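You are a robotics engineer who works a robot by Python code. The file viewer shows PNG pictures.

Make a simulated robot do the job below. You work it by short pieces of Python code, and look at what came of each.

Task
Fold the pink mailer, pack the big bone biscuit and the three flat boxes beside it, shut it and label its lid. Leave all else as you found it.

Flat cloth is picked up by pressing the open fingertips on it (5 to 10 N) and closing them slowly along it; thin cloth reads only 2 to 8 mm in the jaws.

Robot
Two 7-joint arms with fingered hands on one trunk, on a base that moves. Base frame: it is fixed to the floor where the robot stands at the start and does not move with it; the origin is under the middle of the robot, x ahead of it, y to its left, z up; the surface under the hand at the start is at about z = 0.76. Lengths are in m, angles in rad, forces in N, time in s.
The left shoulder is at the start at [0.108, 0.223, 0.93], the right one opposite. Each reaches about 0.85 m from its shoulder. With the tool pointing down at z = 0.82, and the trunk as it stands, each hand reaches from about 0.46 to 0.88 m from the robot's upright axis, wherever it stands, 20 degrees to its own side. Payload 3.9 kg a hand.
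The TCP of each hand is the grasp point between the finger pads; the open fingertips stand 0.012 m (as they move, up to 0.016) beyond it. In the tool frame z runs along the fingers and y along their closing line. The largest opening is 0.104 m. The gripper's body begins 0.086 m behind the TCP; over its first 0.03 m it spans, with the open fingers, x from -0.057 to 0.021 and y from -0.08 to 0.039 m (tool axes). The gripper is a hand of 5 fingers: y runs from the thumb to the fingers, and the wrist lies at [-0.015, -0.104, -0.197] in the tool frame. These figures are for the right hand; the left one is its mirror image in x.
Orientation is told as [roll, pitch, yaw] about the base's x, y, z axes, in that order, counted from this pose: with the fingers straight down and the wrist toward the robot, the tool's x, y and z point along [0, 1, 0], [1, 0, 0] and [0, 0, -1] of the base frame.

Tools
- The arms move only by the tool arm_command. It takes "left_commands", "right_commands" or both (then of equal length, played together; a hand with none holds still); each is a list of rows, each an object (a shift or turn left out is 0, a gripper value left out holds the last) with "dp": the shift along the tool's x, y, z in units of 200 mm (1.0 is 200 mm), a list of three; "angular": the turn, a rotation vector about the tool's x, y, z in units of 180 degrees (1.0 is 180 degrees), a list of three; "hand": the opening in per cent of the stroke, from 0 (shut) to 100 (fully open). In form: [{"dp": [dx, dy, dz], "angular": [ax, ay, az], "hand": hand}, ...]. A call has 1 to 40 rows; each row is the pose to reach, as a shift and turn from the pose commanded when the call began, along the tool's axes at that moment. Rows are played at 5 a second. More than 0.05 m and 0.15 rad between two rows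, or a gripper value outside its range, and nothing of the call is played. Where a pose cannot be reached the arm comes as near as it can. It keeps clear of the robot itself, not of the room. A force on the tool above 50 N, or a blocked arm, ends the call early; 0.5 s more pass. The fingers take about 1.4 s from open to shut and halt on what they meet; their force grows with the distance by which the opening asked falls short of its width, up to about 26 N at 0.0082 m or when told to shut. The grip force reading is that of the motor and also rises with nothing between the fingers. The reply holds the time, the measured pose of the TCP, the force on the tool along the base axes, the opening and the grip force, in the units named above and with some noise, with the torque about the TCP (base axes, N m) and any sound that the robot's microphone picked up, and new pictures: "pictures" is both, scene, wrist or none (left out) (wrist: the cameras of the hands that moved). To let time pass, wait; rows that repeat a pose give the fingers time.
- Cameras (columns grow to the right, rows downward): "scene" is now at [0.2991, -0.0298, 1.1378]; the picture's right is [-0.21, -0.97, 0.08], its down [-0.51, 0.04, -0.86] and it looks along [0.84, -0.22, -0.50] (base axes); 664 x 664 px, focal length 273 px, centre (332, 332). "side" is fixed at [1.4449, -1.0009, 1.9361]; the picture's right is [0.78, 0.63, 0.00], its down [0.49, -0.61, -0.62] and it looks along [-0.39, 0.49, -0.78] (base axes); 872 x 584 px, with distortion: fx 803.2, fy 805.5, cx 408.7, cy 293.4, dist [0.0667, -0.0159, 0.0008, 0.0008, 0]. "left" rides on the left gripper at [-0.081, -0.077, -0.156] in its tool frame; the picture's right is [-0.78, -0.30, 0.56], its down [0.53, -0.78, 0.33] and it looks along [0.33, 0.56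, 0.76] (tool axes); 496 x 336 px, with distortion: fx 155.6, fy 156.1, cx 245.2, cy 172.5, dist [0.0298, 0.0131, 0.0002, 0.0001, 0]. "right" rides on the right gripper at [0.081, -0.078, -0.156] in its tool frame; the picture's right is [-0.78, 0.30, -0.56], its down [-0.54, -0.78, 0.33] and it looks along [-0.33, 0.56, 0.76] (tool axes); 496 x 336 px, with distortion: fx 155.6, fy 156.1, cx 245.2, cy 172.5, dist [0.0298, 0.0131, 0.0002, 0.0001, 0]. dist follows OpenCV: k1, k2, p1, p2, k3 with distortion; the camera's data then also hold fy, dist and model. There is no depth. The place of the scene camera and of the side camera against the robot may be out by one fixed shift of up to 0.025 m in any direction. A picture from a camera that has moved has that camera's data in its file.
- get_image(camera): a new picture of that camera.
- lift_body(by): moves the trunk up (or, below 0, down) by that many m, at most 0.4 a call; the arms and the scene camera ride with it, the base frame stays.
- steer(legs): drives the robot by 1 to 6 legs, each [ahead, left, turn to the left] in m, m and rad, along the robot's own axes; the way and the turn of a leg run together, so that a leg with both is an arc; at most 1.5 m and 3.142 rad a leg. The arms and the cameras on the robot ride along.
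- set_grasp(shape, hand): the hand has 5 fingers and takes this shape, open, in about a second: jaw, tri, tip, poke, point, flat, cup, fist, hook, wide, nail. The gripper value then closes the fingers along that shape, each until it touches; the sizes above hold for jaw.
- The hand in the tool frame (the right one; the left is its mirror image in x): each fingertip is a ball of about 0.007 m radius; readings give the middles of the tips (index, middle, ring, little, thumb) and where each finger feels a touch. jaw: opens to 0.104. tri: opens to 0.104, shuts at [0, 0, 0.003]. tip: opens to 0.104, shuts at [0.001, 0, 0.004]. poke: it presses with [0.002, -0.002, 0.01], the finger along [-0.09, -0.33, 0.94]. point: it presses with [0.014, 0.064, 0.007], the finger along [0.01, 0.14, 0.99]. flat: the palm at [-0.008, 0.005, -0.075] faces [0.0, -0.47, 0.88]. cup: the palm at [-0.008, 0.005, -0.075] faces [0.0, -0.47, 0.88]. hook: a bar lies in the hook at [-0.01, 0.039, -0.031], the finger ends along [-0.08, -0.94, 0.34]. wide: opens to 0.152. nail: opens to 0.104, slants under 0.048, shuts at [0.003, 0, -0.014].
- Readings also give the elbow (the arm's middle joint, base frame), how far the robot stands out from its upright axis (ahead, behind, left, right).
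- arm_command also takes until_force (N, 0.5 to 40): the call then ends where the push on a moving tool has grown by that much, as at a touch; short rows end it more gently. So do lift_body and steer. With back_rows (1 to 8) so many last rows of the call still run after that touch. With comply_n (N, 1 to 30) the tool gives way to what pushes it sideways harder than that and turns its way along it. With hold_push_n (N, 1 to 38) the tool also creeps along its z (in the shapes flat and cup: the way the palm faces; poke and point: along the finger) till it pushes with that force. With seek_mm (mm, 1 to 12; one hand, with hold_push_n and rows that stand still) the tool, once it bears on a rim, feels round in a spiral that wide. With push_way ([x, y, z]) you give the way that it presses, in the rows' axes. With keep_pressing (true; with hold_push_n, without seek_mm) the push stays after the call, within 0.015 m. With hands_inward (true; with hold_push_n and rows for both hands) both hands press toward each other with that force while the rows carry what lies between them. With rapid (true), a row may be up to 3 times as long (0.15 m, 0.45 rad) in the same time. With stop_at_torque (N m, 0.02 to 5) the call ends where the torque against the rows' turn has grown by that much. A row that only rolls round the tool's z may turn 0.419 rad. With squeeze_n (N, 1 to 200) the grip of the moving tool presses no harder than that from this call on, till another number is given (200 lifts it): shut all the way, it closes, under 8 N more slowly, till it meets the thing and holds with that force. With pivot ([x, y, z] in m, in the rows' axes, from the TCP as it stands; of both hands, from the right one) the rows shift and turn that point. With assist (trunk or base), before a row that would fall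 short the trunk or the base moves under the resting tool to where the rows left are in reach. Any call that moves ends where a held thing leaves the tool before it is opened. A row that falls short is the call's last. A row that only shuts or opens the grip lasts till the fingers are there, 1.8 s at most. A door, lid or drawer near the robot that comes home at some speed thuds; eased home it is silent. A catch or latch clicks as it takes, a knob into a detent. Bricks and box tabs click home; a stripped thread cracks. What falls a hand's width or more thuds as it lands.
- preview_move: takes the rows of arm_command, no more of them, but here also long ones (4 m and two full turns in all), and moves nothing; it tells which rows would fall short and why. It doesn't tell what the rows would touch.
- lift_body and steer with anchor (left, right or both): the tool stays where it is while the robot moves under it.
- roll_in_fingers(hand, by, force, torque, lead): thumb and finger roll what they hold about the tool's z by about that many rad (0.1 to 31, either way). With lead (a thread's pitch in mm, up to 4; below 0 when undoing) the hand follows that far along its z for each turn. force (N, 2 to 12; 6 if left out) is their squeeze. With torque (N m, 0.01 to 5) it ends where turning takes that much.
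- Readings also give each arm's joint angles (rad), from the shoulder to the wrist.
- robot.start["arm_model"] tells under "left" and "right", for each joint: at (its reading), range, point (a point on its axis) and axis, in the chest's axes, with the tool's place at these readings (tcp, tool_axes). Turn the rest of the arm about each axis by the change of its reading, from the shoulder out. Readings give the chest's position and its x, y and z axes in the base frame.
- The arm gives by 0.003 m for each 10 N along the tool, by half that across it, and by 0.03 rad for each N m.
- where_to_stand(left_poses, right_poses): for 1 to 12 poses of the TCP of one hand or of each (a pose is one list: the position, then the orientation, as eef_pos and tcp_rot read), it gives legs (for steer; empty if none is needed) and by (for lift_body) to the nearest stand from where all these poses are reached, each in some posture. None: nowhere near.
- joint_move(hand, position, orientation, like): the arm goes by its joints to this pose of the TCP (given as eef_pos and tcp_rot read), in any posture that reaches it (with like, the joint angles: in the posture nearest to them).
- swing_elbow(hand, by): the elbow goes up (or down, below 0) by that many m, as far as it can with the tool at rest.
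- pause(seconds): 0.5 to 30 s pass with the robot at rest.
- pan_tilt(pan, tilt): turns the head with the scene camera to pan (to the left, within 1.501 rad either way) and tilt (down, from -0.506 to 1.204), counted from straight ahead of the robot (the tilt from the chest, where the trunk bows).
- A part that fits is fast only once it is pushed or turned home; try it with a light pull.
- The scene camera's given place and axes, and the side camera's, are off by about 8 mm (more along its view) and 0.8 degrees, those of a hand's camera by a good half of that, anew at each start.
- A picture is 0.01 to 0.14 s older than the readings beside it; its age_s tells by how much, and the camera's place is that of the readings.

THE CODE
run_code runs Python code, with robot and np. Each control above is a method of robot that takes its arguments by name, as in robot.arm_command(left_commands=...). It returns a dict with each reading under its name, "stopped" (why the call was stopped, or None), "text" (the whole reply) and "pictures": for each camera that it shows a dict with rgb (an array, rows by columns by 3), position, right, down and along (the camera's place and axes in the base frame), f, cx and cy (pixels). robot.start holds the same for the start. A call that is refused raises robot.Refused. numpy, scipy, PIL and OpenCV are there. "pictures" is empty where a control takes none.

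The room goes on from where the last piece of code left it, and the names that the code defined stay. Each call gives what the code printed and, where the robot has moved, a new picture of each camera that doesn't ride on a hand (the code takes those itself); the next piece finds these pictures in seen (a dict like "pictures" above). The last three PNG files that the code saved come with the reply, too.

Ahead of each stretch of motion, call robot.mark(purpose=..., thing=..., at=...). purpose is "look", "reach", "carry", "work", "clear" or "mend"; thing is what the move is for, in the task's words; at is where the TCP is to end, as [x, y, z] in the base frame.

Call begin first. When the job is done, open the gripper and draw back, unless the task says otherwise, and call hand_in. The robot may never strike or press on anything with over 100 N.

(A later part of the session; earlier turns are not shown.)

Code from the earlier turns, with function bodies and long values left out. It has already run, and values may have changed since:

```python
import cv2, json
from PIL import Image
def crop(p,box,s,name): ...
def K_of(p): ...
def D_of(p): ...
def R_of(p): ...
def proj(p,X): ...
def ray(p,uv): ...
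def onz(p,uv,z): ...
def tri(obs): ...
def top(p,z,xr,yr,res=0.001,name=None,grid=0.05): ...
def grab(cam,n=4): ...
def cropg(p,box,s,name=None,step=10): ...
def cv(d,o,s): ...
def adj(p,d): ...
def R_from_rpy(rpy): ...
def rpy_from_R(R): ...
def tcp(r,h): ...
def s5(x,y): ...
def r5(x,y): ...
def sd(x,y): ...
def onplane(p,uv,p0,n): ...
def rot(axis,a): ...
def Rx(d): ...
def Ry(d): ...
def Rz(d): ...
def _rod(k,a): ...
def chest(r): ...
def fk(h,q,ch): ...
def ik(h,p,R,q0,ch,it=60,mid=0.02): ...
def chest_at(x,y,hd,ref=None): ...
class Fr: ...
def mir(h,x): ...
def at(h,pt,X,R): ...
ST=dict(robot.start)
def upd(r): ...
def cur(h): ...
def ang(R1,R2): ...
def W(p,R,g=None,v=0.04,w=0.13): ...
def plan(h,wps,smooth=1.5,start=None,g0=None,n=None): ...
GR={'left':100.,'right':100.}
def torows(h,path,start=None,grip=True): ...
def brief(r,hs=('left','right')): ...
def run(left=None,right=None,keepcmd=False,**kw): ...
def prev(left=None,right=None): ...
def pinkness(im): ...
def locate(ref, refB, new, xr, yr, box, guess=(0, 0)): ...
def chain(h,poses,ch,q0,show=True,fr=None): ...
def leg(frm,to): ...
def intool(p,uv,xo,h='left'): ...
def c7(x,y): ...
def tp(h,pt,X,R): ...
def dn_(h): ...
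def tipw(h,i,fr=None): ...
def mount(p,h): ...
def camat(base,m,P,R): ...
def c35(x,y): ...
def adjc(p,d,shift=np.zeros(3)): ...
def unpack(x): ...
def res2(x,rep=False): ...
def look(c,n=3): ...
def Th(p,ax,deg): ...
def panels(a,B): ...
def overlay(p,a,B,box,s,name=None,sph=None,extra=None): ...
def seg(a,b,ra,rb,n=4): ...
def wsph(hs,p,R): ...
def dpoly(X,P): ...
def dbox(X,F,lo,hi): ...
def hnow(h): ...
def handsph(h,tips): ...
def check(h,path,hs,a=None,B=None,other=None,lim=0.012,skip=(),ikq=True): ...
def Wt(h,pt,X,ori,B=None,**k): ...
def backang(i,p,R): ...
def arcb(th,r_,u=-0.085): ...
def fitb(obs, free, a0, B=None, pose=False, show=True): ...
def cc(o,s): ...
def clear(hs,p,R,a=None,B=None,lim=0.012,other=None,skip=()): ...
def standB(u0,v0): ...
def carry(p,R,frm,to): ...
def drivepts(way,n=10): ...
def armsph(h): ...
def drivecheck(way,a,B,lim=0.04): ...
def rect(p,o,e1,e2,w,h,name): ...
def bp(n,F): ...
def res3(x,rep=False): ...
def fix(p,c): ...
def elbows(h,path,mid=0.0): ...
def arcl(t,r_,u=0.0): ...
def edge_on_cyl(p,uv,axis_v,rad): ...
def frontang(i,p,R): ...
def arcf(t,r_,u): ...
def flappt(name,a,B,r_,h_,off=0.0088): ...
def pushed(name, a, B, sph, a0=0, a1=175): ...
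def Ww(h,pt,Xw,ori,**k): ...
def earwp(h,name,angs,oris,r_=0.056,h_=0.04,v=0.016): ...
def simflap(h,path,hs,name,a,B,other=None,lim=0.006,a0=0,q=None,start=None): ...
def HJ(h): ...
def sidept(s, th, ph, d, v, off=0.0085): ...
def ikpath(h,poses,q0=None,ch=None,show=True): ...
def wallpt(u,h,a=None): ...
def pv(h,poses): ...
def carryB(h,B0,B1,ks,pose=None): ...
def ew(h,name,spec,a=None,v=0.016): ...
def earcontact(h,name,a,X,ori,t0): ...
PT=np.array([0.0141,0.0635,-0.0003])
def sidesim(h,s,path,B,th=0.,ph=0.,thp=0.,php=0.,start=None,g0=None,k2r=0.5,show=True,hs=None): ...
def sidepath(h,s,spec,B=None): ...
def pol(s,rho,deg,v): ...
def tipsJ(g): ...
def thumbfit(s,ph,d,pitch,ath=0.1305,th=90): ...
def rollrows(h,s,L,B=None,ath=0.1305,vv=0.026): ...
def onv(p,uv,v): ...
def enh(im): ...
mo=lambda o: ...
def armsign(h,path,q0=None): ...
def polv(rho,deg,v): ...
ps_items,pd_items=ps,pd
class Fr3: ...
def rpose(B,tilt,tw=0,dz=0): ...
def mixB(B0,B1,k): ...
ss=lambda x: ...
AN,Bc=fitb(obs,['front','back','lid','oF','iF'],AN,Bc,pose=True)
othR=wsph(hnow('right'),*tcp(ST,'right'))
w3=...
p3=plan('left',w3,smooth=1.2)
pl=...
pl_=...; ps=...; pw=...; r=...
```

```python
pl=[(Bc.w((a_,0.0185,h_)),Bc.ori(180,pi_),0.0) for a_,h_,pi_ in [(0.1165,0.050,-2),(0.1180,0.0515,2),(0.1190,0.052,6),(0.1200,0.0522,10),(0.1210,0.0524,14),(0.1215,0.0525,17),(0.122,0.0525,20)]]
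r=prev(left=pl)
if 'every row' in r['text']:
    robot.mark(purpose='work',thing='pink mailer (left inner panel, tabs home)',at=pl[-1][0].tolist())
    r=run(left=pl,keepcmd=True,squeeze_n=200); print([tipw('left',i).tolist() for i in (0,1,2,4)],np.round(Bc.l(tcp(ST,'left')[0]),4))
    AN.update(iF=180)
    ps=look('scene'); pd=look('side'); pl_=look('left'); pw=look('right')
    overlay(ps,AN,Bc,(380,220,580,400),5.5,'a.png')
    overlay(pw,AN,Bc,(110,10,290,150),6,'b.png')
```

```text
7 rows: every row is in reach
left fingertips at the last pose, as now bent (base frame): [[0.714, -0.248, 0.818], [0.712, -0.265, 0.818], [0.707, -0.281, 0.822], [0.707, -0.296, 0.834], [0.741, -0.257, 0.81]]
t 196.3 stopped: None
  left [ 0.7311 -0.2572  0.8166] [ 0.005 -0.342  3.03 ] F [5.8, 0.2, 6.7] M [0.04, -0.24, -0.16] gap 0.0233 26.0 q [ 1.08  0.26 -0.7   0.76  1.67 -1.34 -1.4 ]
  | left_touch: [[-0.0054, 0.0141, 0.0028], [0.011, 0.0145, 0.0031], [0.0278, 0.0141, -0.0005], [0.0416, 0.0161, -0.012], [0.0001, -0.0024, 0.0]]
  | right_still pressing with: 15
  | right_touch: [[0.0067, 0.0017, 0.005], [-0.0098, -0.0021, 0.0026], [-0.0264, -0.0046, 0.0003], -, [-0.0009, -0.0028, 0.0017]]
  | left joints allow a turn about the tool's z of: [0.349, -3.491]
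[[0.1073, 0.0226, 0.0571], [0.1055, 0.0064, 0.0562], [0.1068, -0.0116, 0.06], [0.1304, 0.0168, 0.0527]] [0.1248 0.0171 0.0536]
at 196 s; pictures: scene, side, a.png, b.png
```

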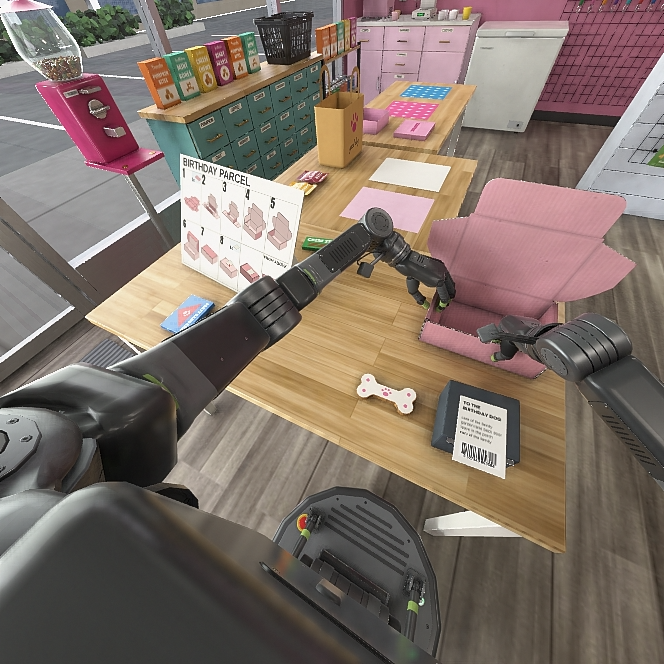

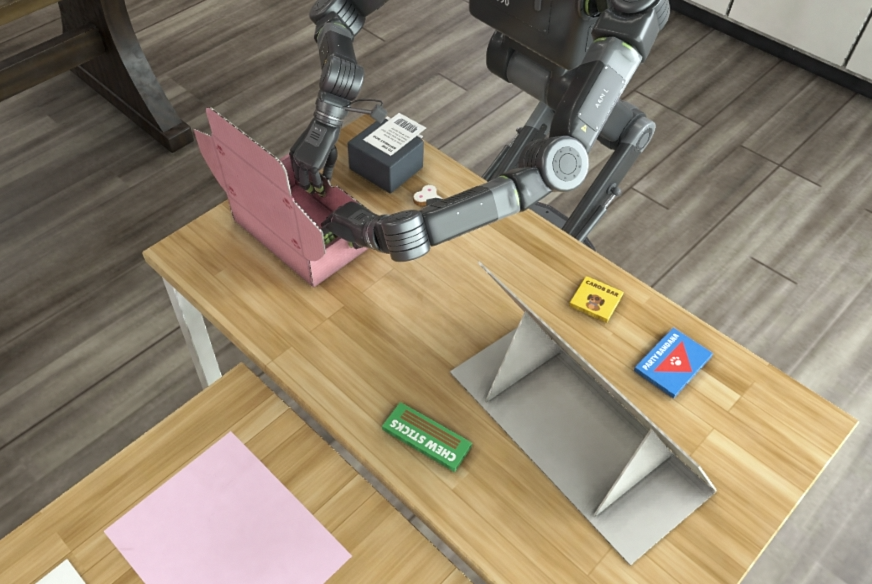

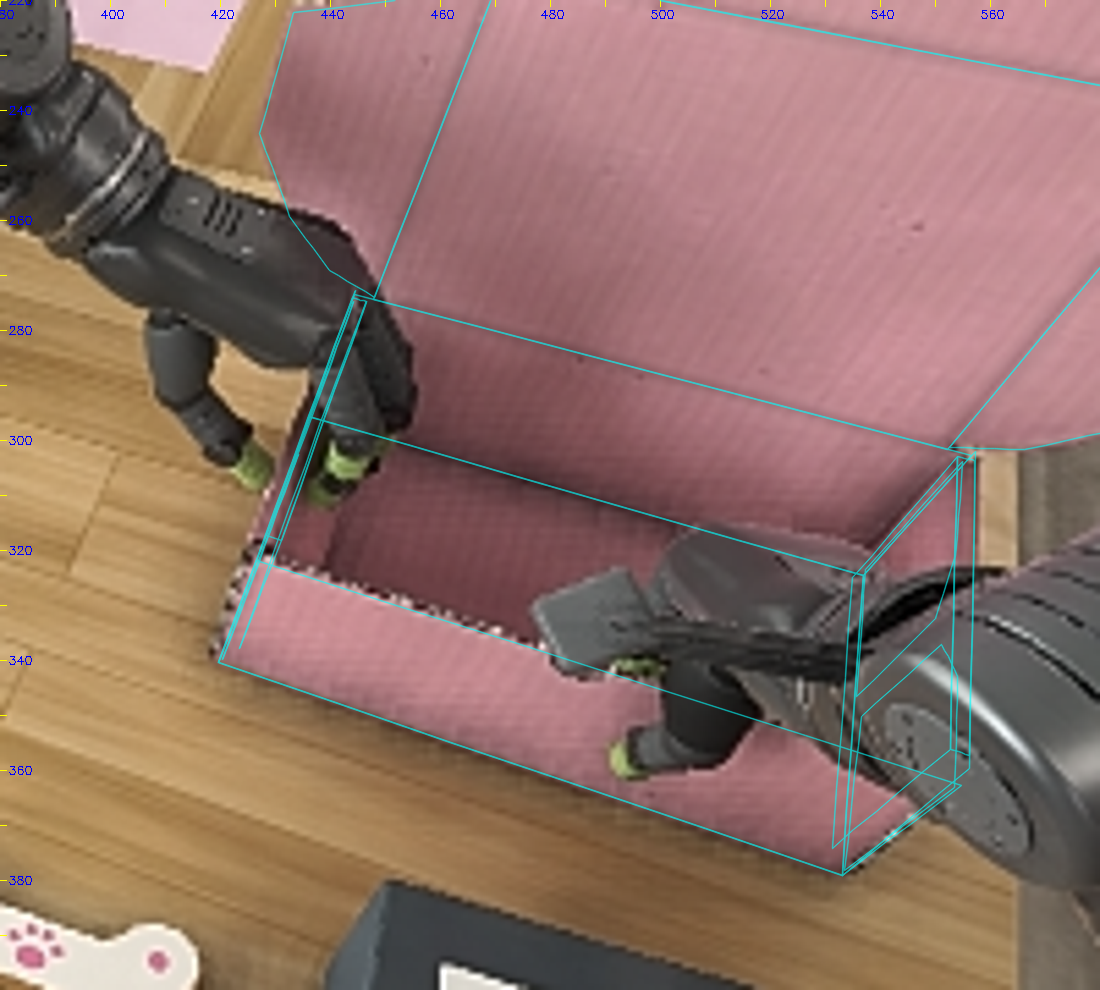

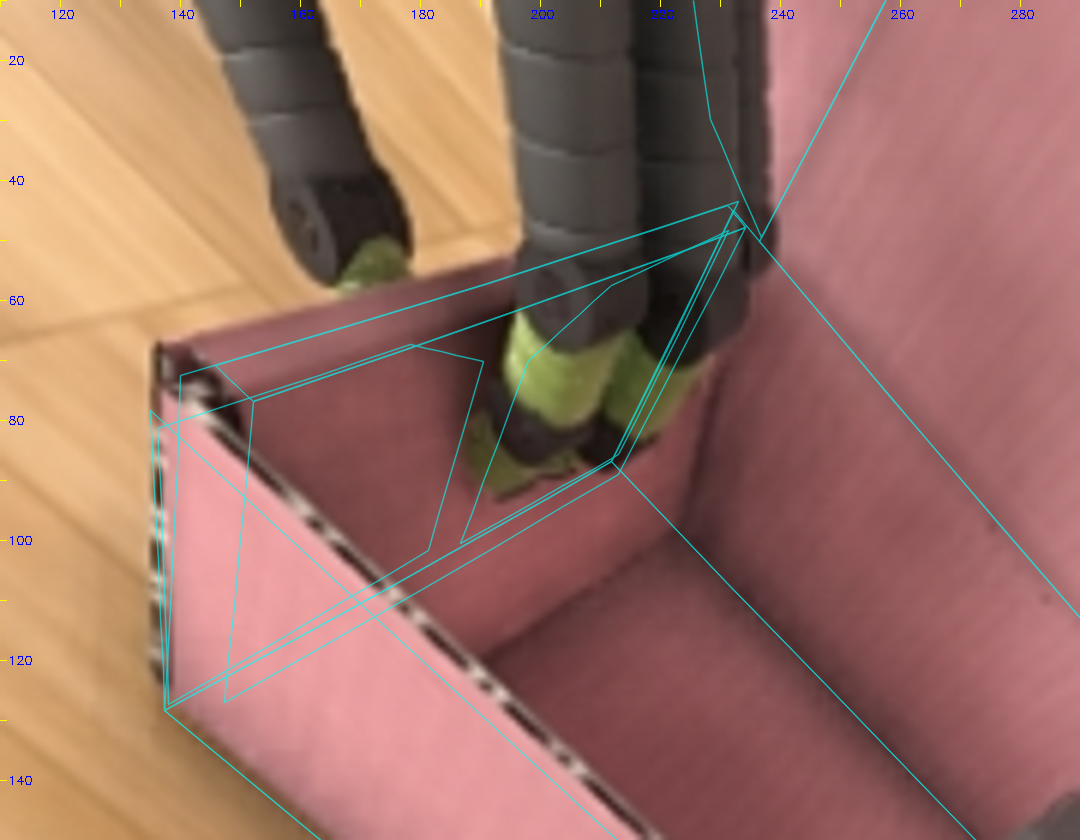

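```python
def thpose(h_,g,pitch,a_=0.1315):
    p,R=at('left',tipsJ(g)[4],Bc.w((a_,0.0185,h_)),Bc.ori(180,pitch)); return (p,R,float(g))
p,R=cur('left')
pl=[(p,R,30.0),thpose(0.052,31,15),thpose(0.046,31,9),thpose(0.038,31,4),thpose(0.030,31,0),thpose(0.026,31,-2)]
pl[1:]=[(a,b,30.0) for a,b,c in pl[1:]]
pl+=[thpose(0.026,22,-2,0.1305)]
print([np.round(Bc.l(x[0]),4).tolist() for x in pl]); print([clear(HJ('left')(g),p,R,{**AN,'iF':155},Bc,0.006,othR) for p,R,g in pl[-3:]])
r=prev(left=pl)
if 'every row' in r['text']:
    robot.mark(purpose='mend',thing='pink mailer (left inner panel, lower pinch)',at=pl[-1][0].tolist())
    r=run(left=pl,keepcmd=True); print([tipw('left',i).tolist() for i in (0,1,2,4)],np.round(Bc.l(tcp(ST,'left')[0]),4))
    ps=look('scene'); pd=look('side'); pl_=look('left'); pw=look('right')
    overlay(ps,AN,Bc,(380,220,580,400),5.5,'a.png')
    overlay(pw,AN,Bc,(110,10,290,150),6,'b.png')
```

```text
[[0.122, 0.0185, 0.0525], [0.1089, 0.0185, 0.0608], [0.1081, 0.0185, 0.0524], [0.1076, 0.0185, 0.0424], [0.1074, 0.0185, 0.0327], [0.1073, 0.0185, 0.0278], [0.111, 0.0185, 0.0281]]
[{'eFF': ('th3', 2), 'oF': ('th3', 1), 'iF': ('mid3', -3)}, {'eFF': ('th3', 2), 'oF': ('th3', 1), 'iF': ('mid3', -5)}, {'eFF': ('th3', 1), 'oF': ('th3', 0), 'iF': ('ring3', -8)}]
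7 rows: every row is in reach
left fingertips at the last pose, as now bent (base frame): [[0.701, -0.247, 0.786], [0.698, -0.264, 0.785], [0.696, -0.28, 0.789], [0.693, -0.294, 0.801], [0.724, -0.255, 0.791]]
t 199.7 stopped: None
  left [ 0.7205 -0.2575  0.7914] [0.004 0.038 3.032] F [6.9, 0.0, 3.9] M [0.0, 0.0, -0.08] gap 0.0237 14.7 q [ 1.17  0.17 -0.91  0.76  1.4  -1.32 -1.18]
  | left_touch: [[-0.0056, 0.0131, 0.005], [0.0109, 0.0127, 0.0053], [0.0269, 0.0122, 0.0022], -, [-0.0002, -0.0121, 0.0022]]
  | right_still pressing with: 15
  | right_touch: [[0.0072, 0.002, 0.0049], [-0.0092, -0.0021, 0.0032], [-0.0267, -0.006, 0.0006], -, [-0.0006, -0.0032, 0.0022]]
  | left joints allow a turn about the tool's z of: [0.175, -2.967]
[[0.0975, 0.0216, 0.0254], [0.097, 0.0043, 0.0245], [0.0973, -0.0113, 0.0287], [0.1313, 0.0155, 0.0269]] [0.1143 0.0156 0.0284]
at 200 s; pictures: scene, side, a.png, b.png
```

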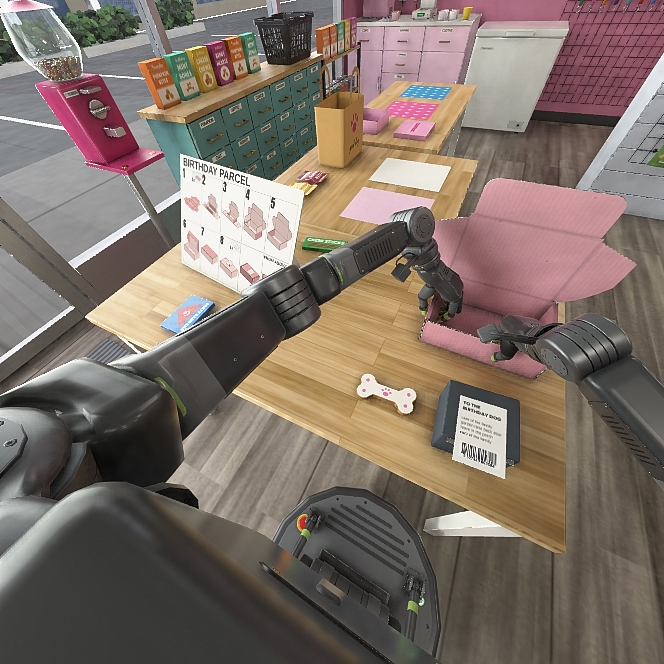

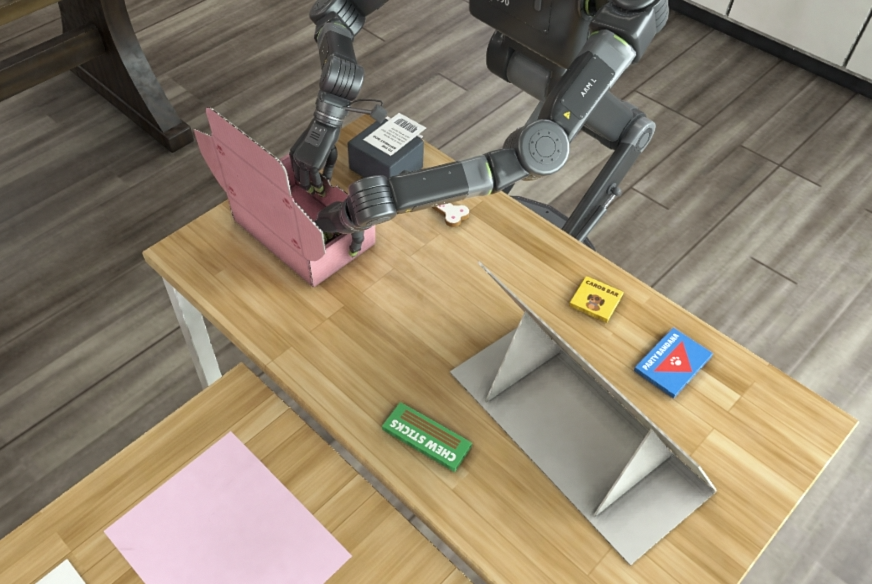

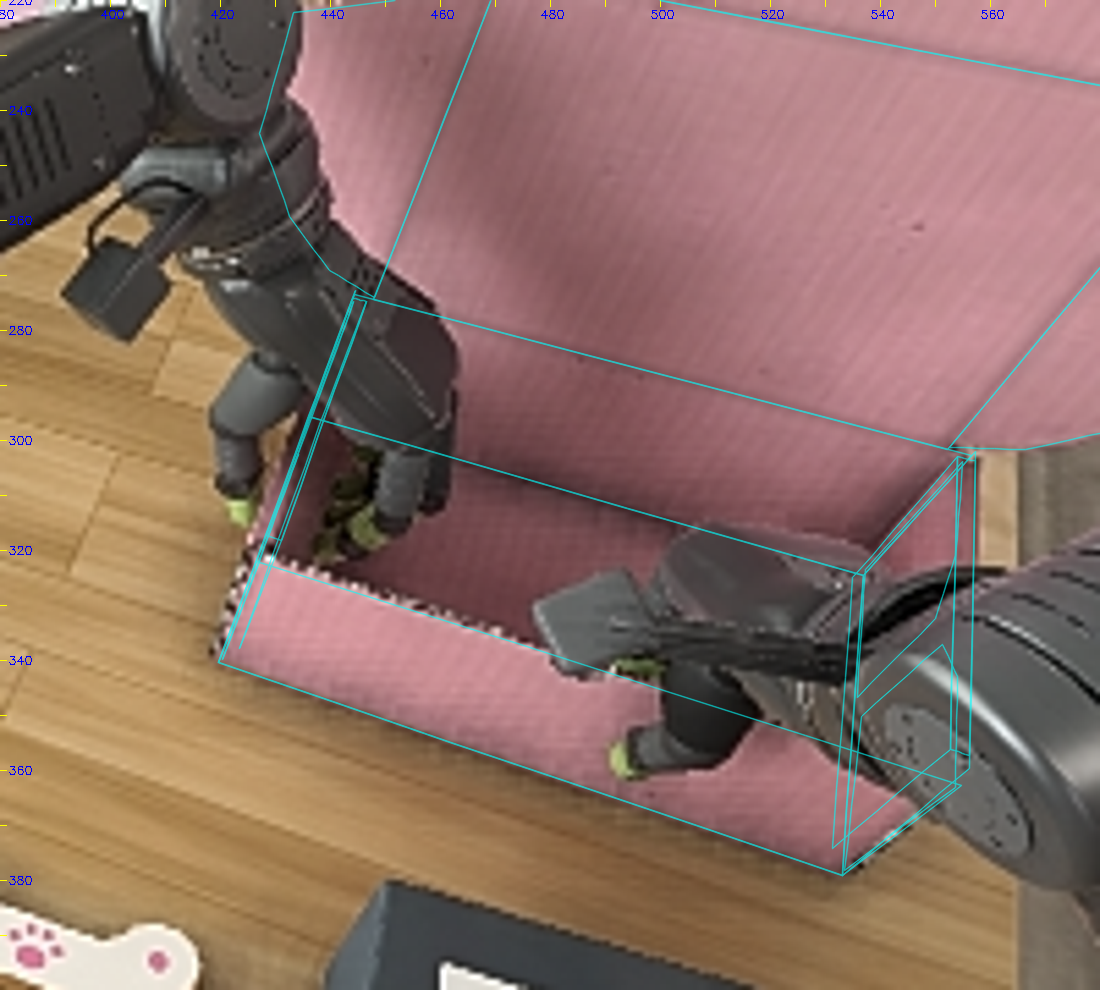

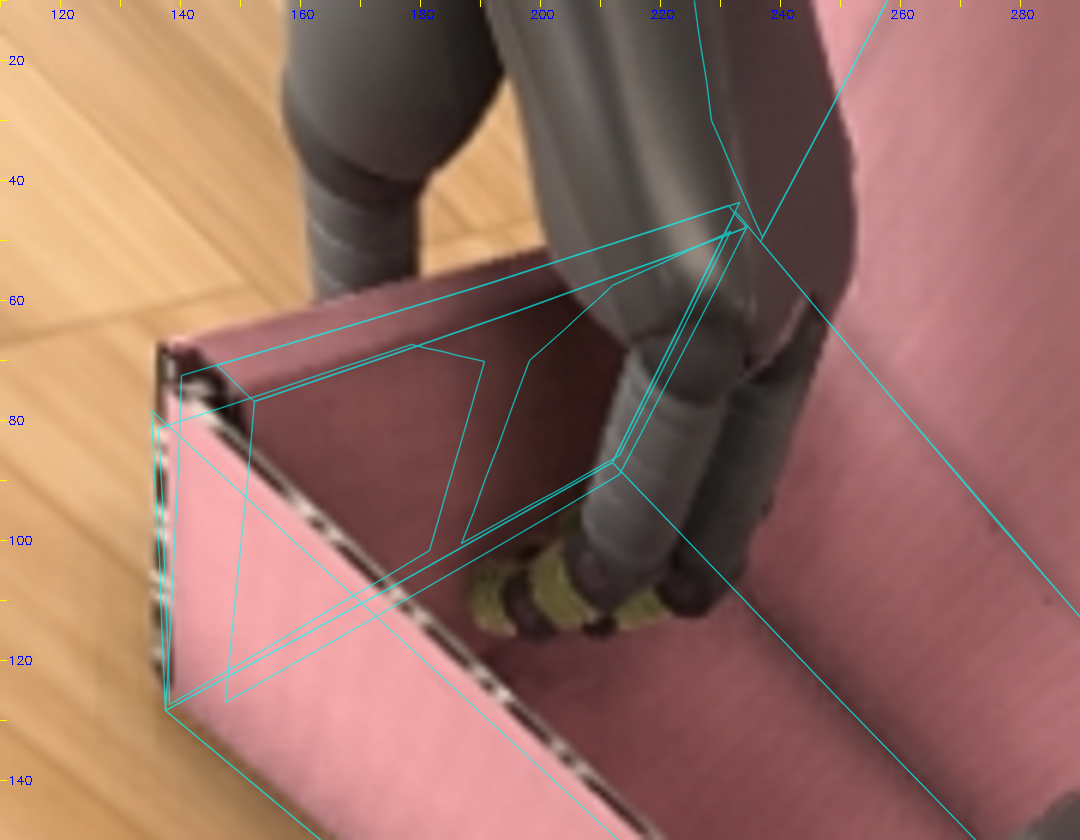

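```python
pl=[(Bc.w((a_,0.0175,h_)),Bc.ori(180,pi_),0.0) for a_,h_,pi_ in [(0.114,0.0275,-2),(0.1155,0.0275,0),(0.117,0.0278,3),(0.1185,0.028,6),(0.1195,0.0282,9),(0.1205,0.0284,12),(0.121,0.0286,15),(0.1215,0.0288,18)]]
r=prev(left=pl)
if 'every row' in r['text']:
    robot.mark(purpose='work',thing='pink mailer (left inner panel, tabs home)',at=pl[-1][0].tolist())
    r=run(left=pl,keepcmd=True,squeeze_n=200); print([tipw('left',i).tolist() for i in (0,1,2,4)],np.round(Bc.l(tcp(ST,'left')[0]),4))
    ps=look('scene'); pd=look('side'); pl_=look('left'); pw=look('right')
    overlay(ps,AN,Bc,(380,220,580,400),5.5,'a.png')
    overlay(pw,AN,Bc,(110,10,290,150),6,'b.png')
```

```text
8 rows: every row is in reach
left fingertips at the last pose, as now bent (base frame): [[0.712, -0.249, 0.793], [0.71, -0.266, 0.793], [0.71, -0.282, 0.796], [0.71, -0.297, 0.808], [0.744, -0.259, 0.784]]
t 201.8 stopped: None
  left [ 0.7304 -0.2593  0.7886] [ 1.000e-03 -2.980e-01  3.016e+00] F [4.0, 1.3, 0.8] M [-0.04, -0.4, -0.38] gap 0.0154 26.1 q [ 1.08  0.21 -0.7   0.66  1.62 -1.34 -1.47]
  | left_touch: [[-0.0055, 0.0068, 0.0015], [0.0108, 0.0066, 0.0007], [0.0271, 0.0079, -0.0024], [0.0491, 0.0209, -0.0478], [0.0004, -0.0029, 0.0004]]
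  | right_still pressing with: 15
  | right_touch: [[0.0073, 0.0004, 0.0039], [-0.0091, -0.0022, 0.0036], [-0.0255, -0.0058, 0.0], -, [-0.0003, -0.0028, 0.0014]]
  | left joints allow a turn about the tool's z of: [0.175, -3.316]
[[0.1119, 0.0218, 0.0265], [0.1125, 0.004, 0.0272], [0.1121, -0.012, 0.0287], [0.13, 0.0145, 0.0232]] [0.1243 0.0149 0.0256]
at 202 s; pictures: scene, side, a.png, b.png
```

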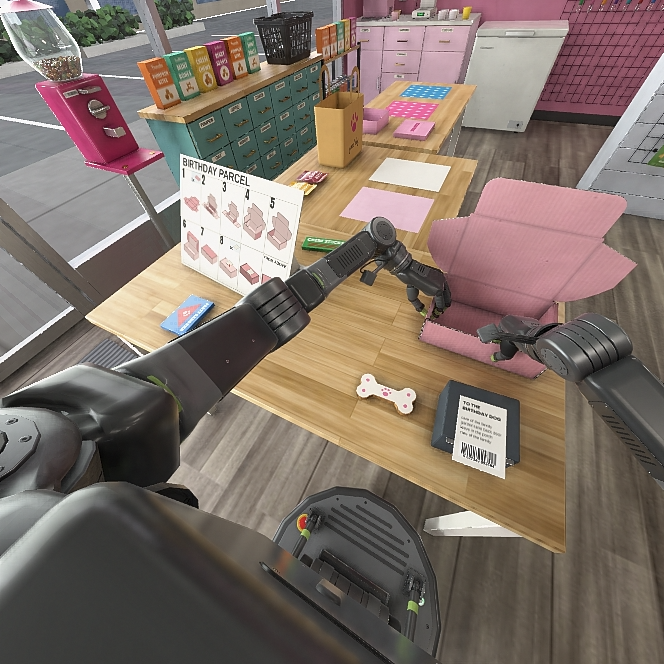

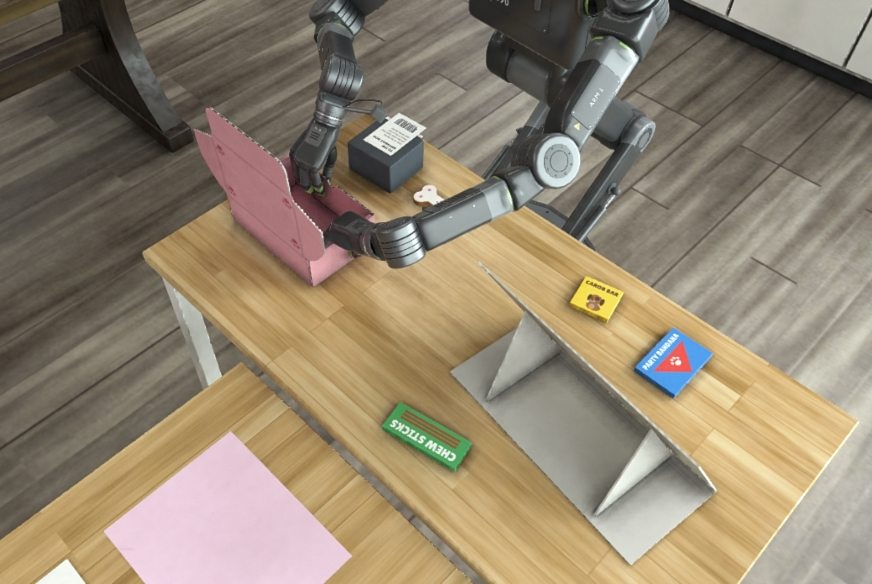

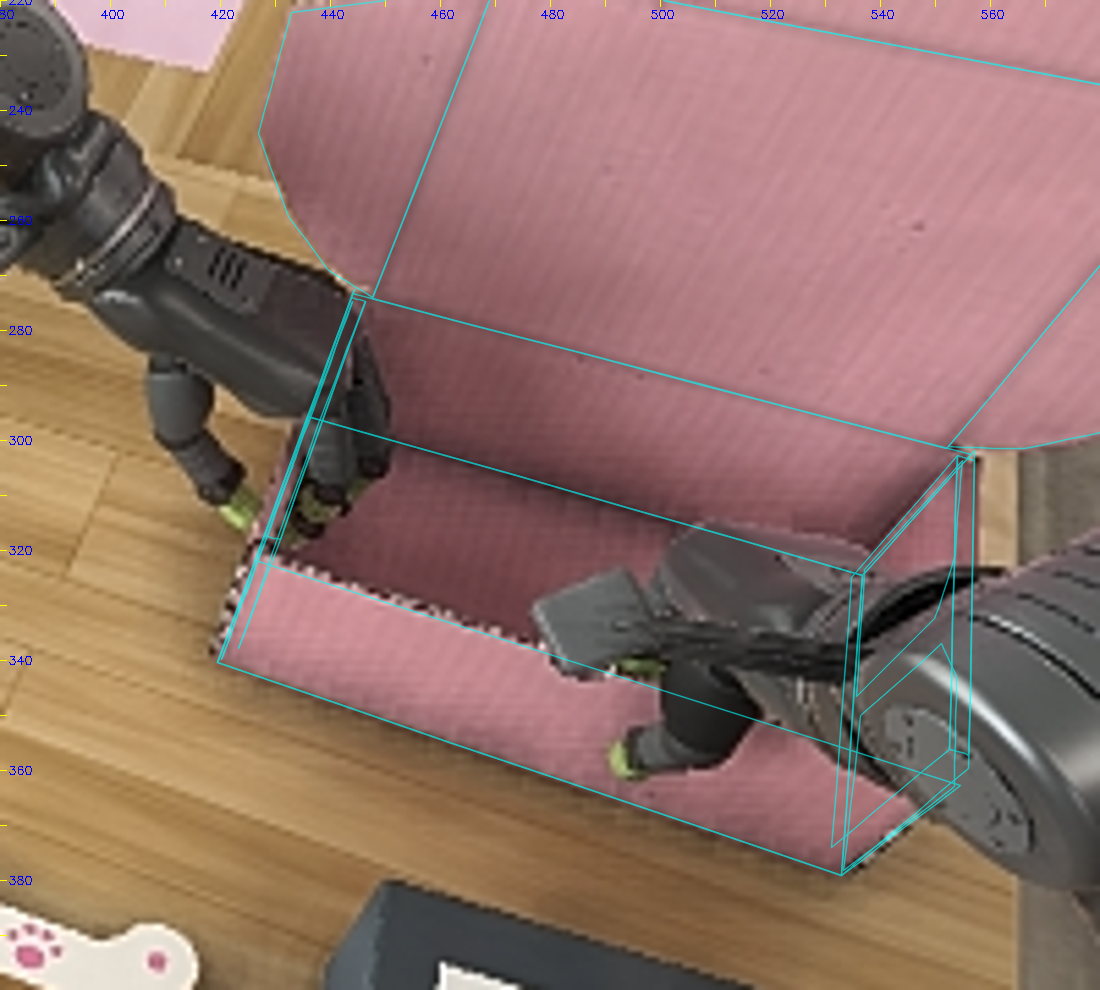

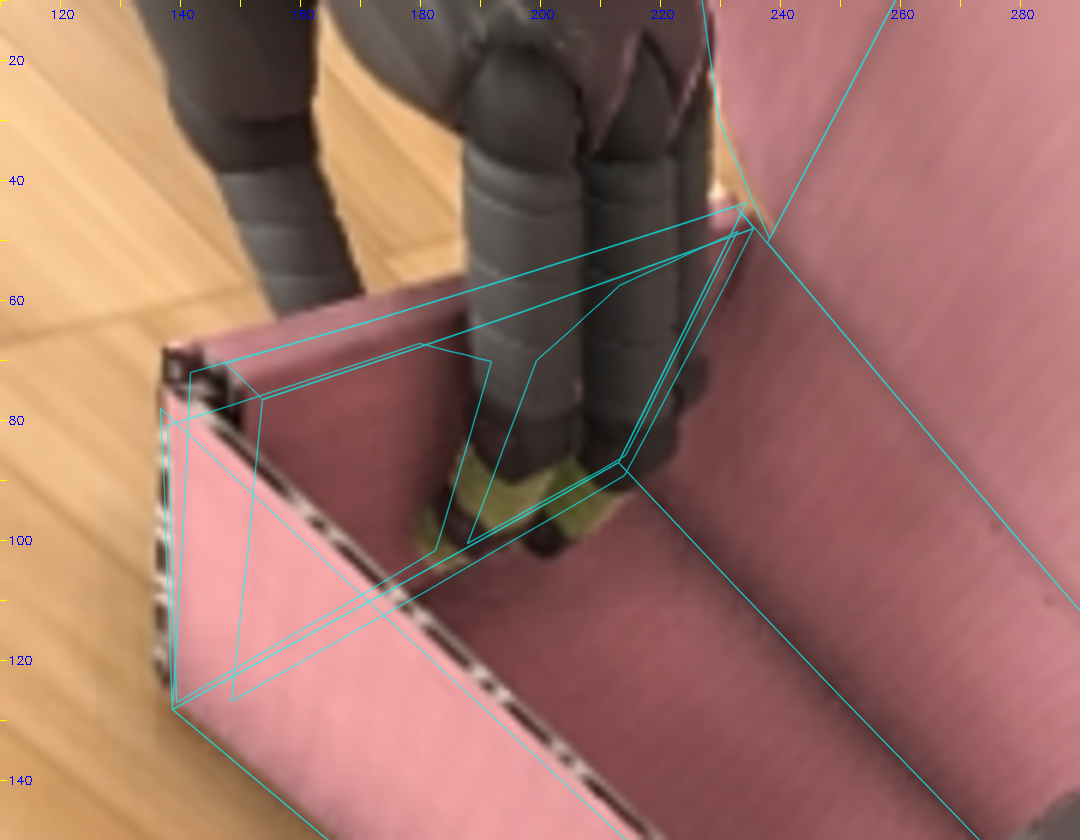

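```python
pl=[(Bc.w((a_,0.0165,h_)),Bc.ori(180,pi_),0.0) for a_,h_,pi_ in [(0.1215,0.028,13),(0.121,0.027,8),(0.1208,0.0262,3),(0.1205,0.0255,-2)]]
r=run(left=pl,keepcmd=True); print([tipw('left',i).tolist() for i in (0,1,2,4)],np.round(Bc.l(tcp(ST,'left')[0]),4))
ps=look('scene'); pd=look('side'); pl_=look('left'); pw=look('right')
overlay(pl_,AN,Bc,(170,50,350,230),6,'a.png')
overlay(pw,AN,Bc,(110,10,290,150),6,'b.png')
```

```text
t 203.1 stopped: None
  left [ 0.7282 -0.259   0.7889] [0.005 0.032 3.033] F [3.4, 0.1, 6.2] M [0.0, 0.04, -0.1] gap 0.0152 26.2 q [ 1.16  0.18 -0.88  0.76  1.4  -1.34 -1.2 ]
  | left_touch: [[-0.0059, 0.0062, 0.0012], [0.0114, 0.0057, 0.0018], [0.0268, 0.0057, -0.0007], -, [0.0001, -0.0034, 0.0]]
  | right_still pressing with: 15
  | right_touch: [[0.0074, 0.0017, 0.0052], [-0.0096, -0.0027, 0.0036], [-0.0264, -0.0054, 0.0001], -, [-0.0007, -0.0026, 0.0022]]
  | left joints allow a turn about the tool's z of: [0.175, -2.967]
  | heard: click, click
[[0.1116, 0.0208, 0.0236], [0.1109, 0.0035, 0.0235], [0.1108, -0.0123, 0.0265], [0.1298, 0.0145, 0.0263]] [0.1221 0.015  0.0259]
at 203 s; pictures: scene, side, a.png, b.png
```

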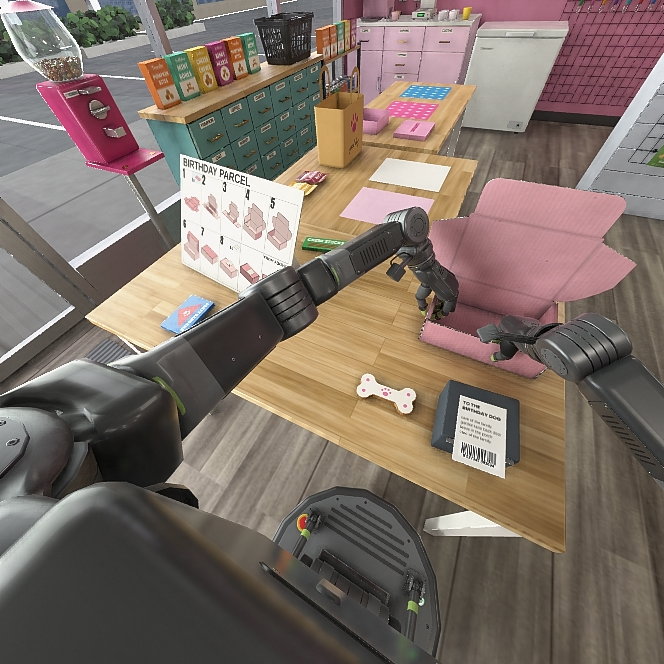

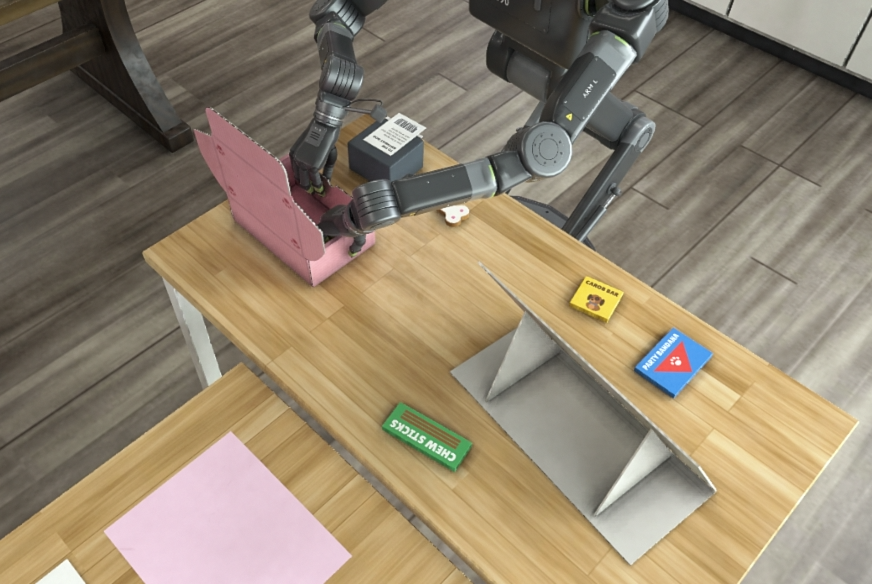

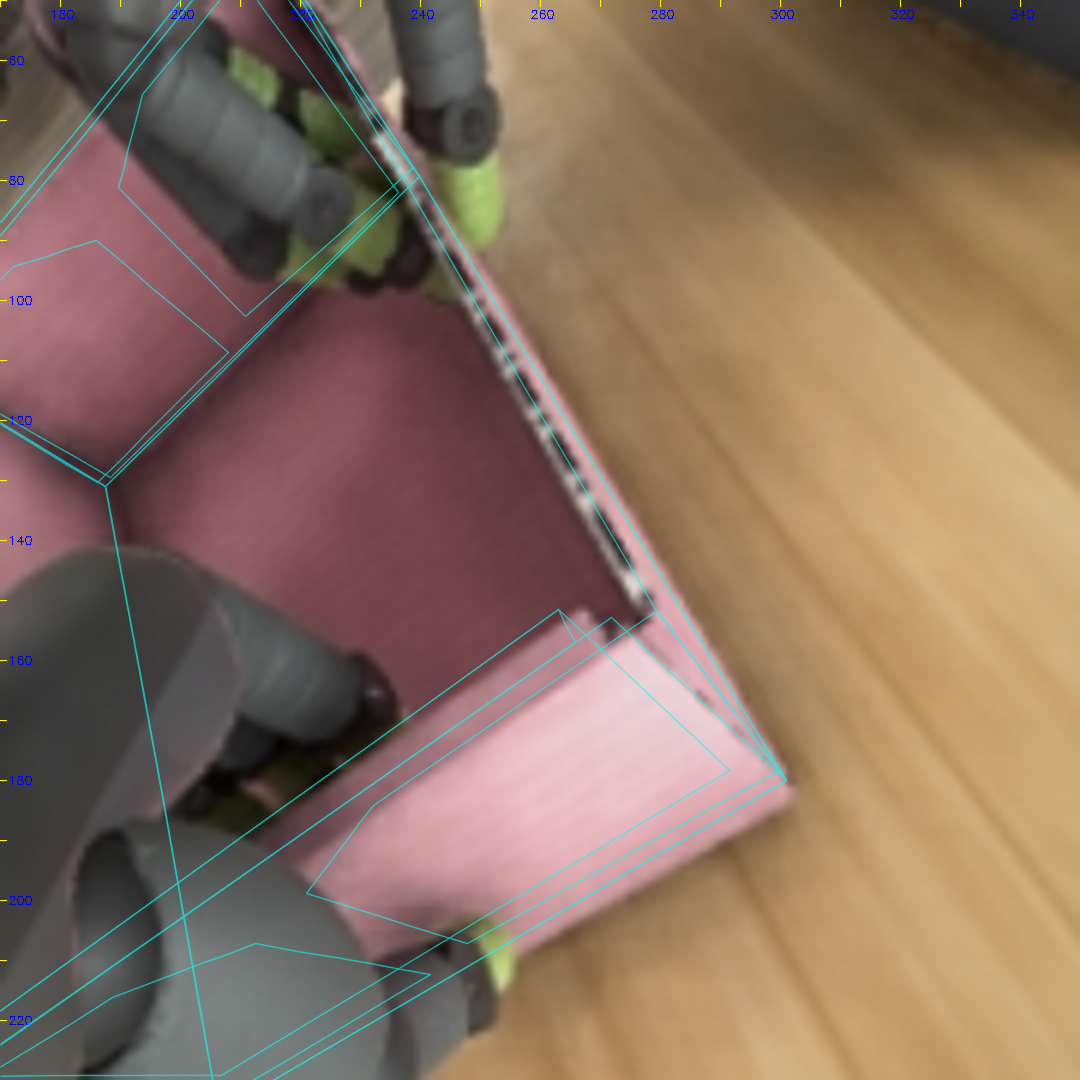

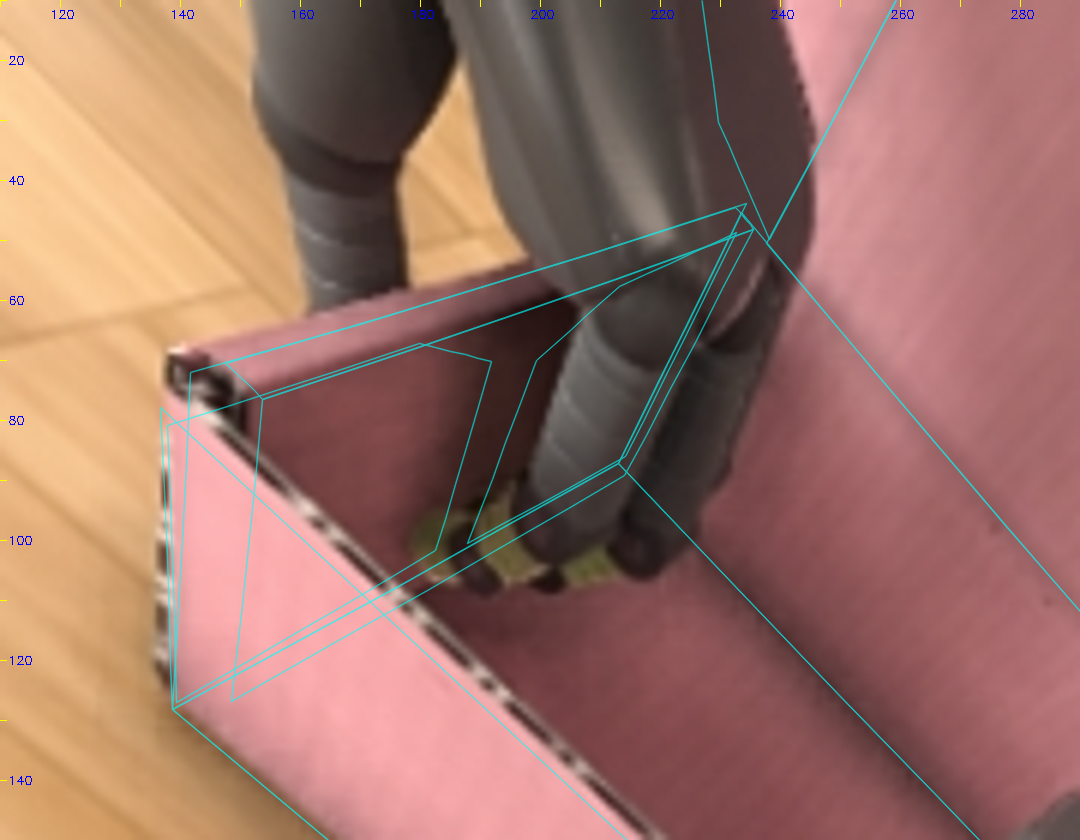

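```python
AN.update(oF=90,iF=180,eFF=90,eBF=90,front=90)
Image.fromarray(cropg(pd_items,(555,260,725,410),7)).save('a.png')
Image.fromarray(cropg(ps_items,(150,285,270,370),9)).save('b.png')
im=np.vstack([cv2.resize(cropg(pd_items,(370,390,490,480),8),(960,720)),cropg(ps_items,(290,225,360,265),960/70)[:, :960]])
Image.fromarray(im).save('c.png')
```

```text
at 203 s; pictures: a.png, b.png, c.png
```

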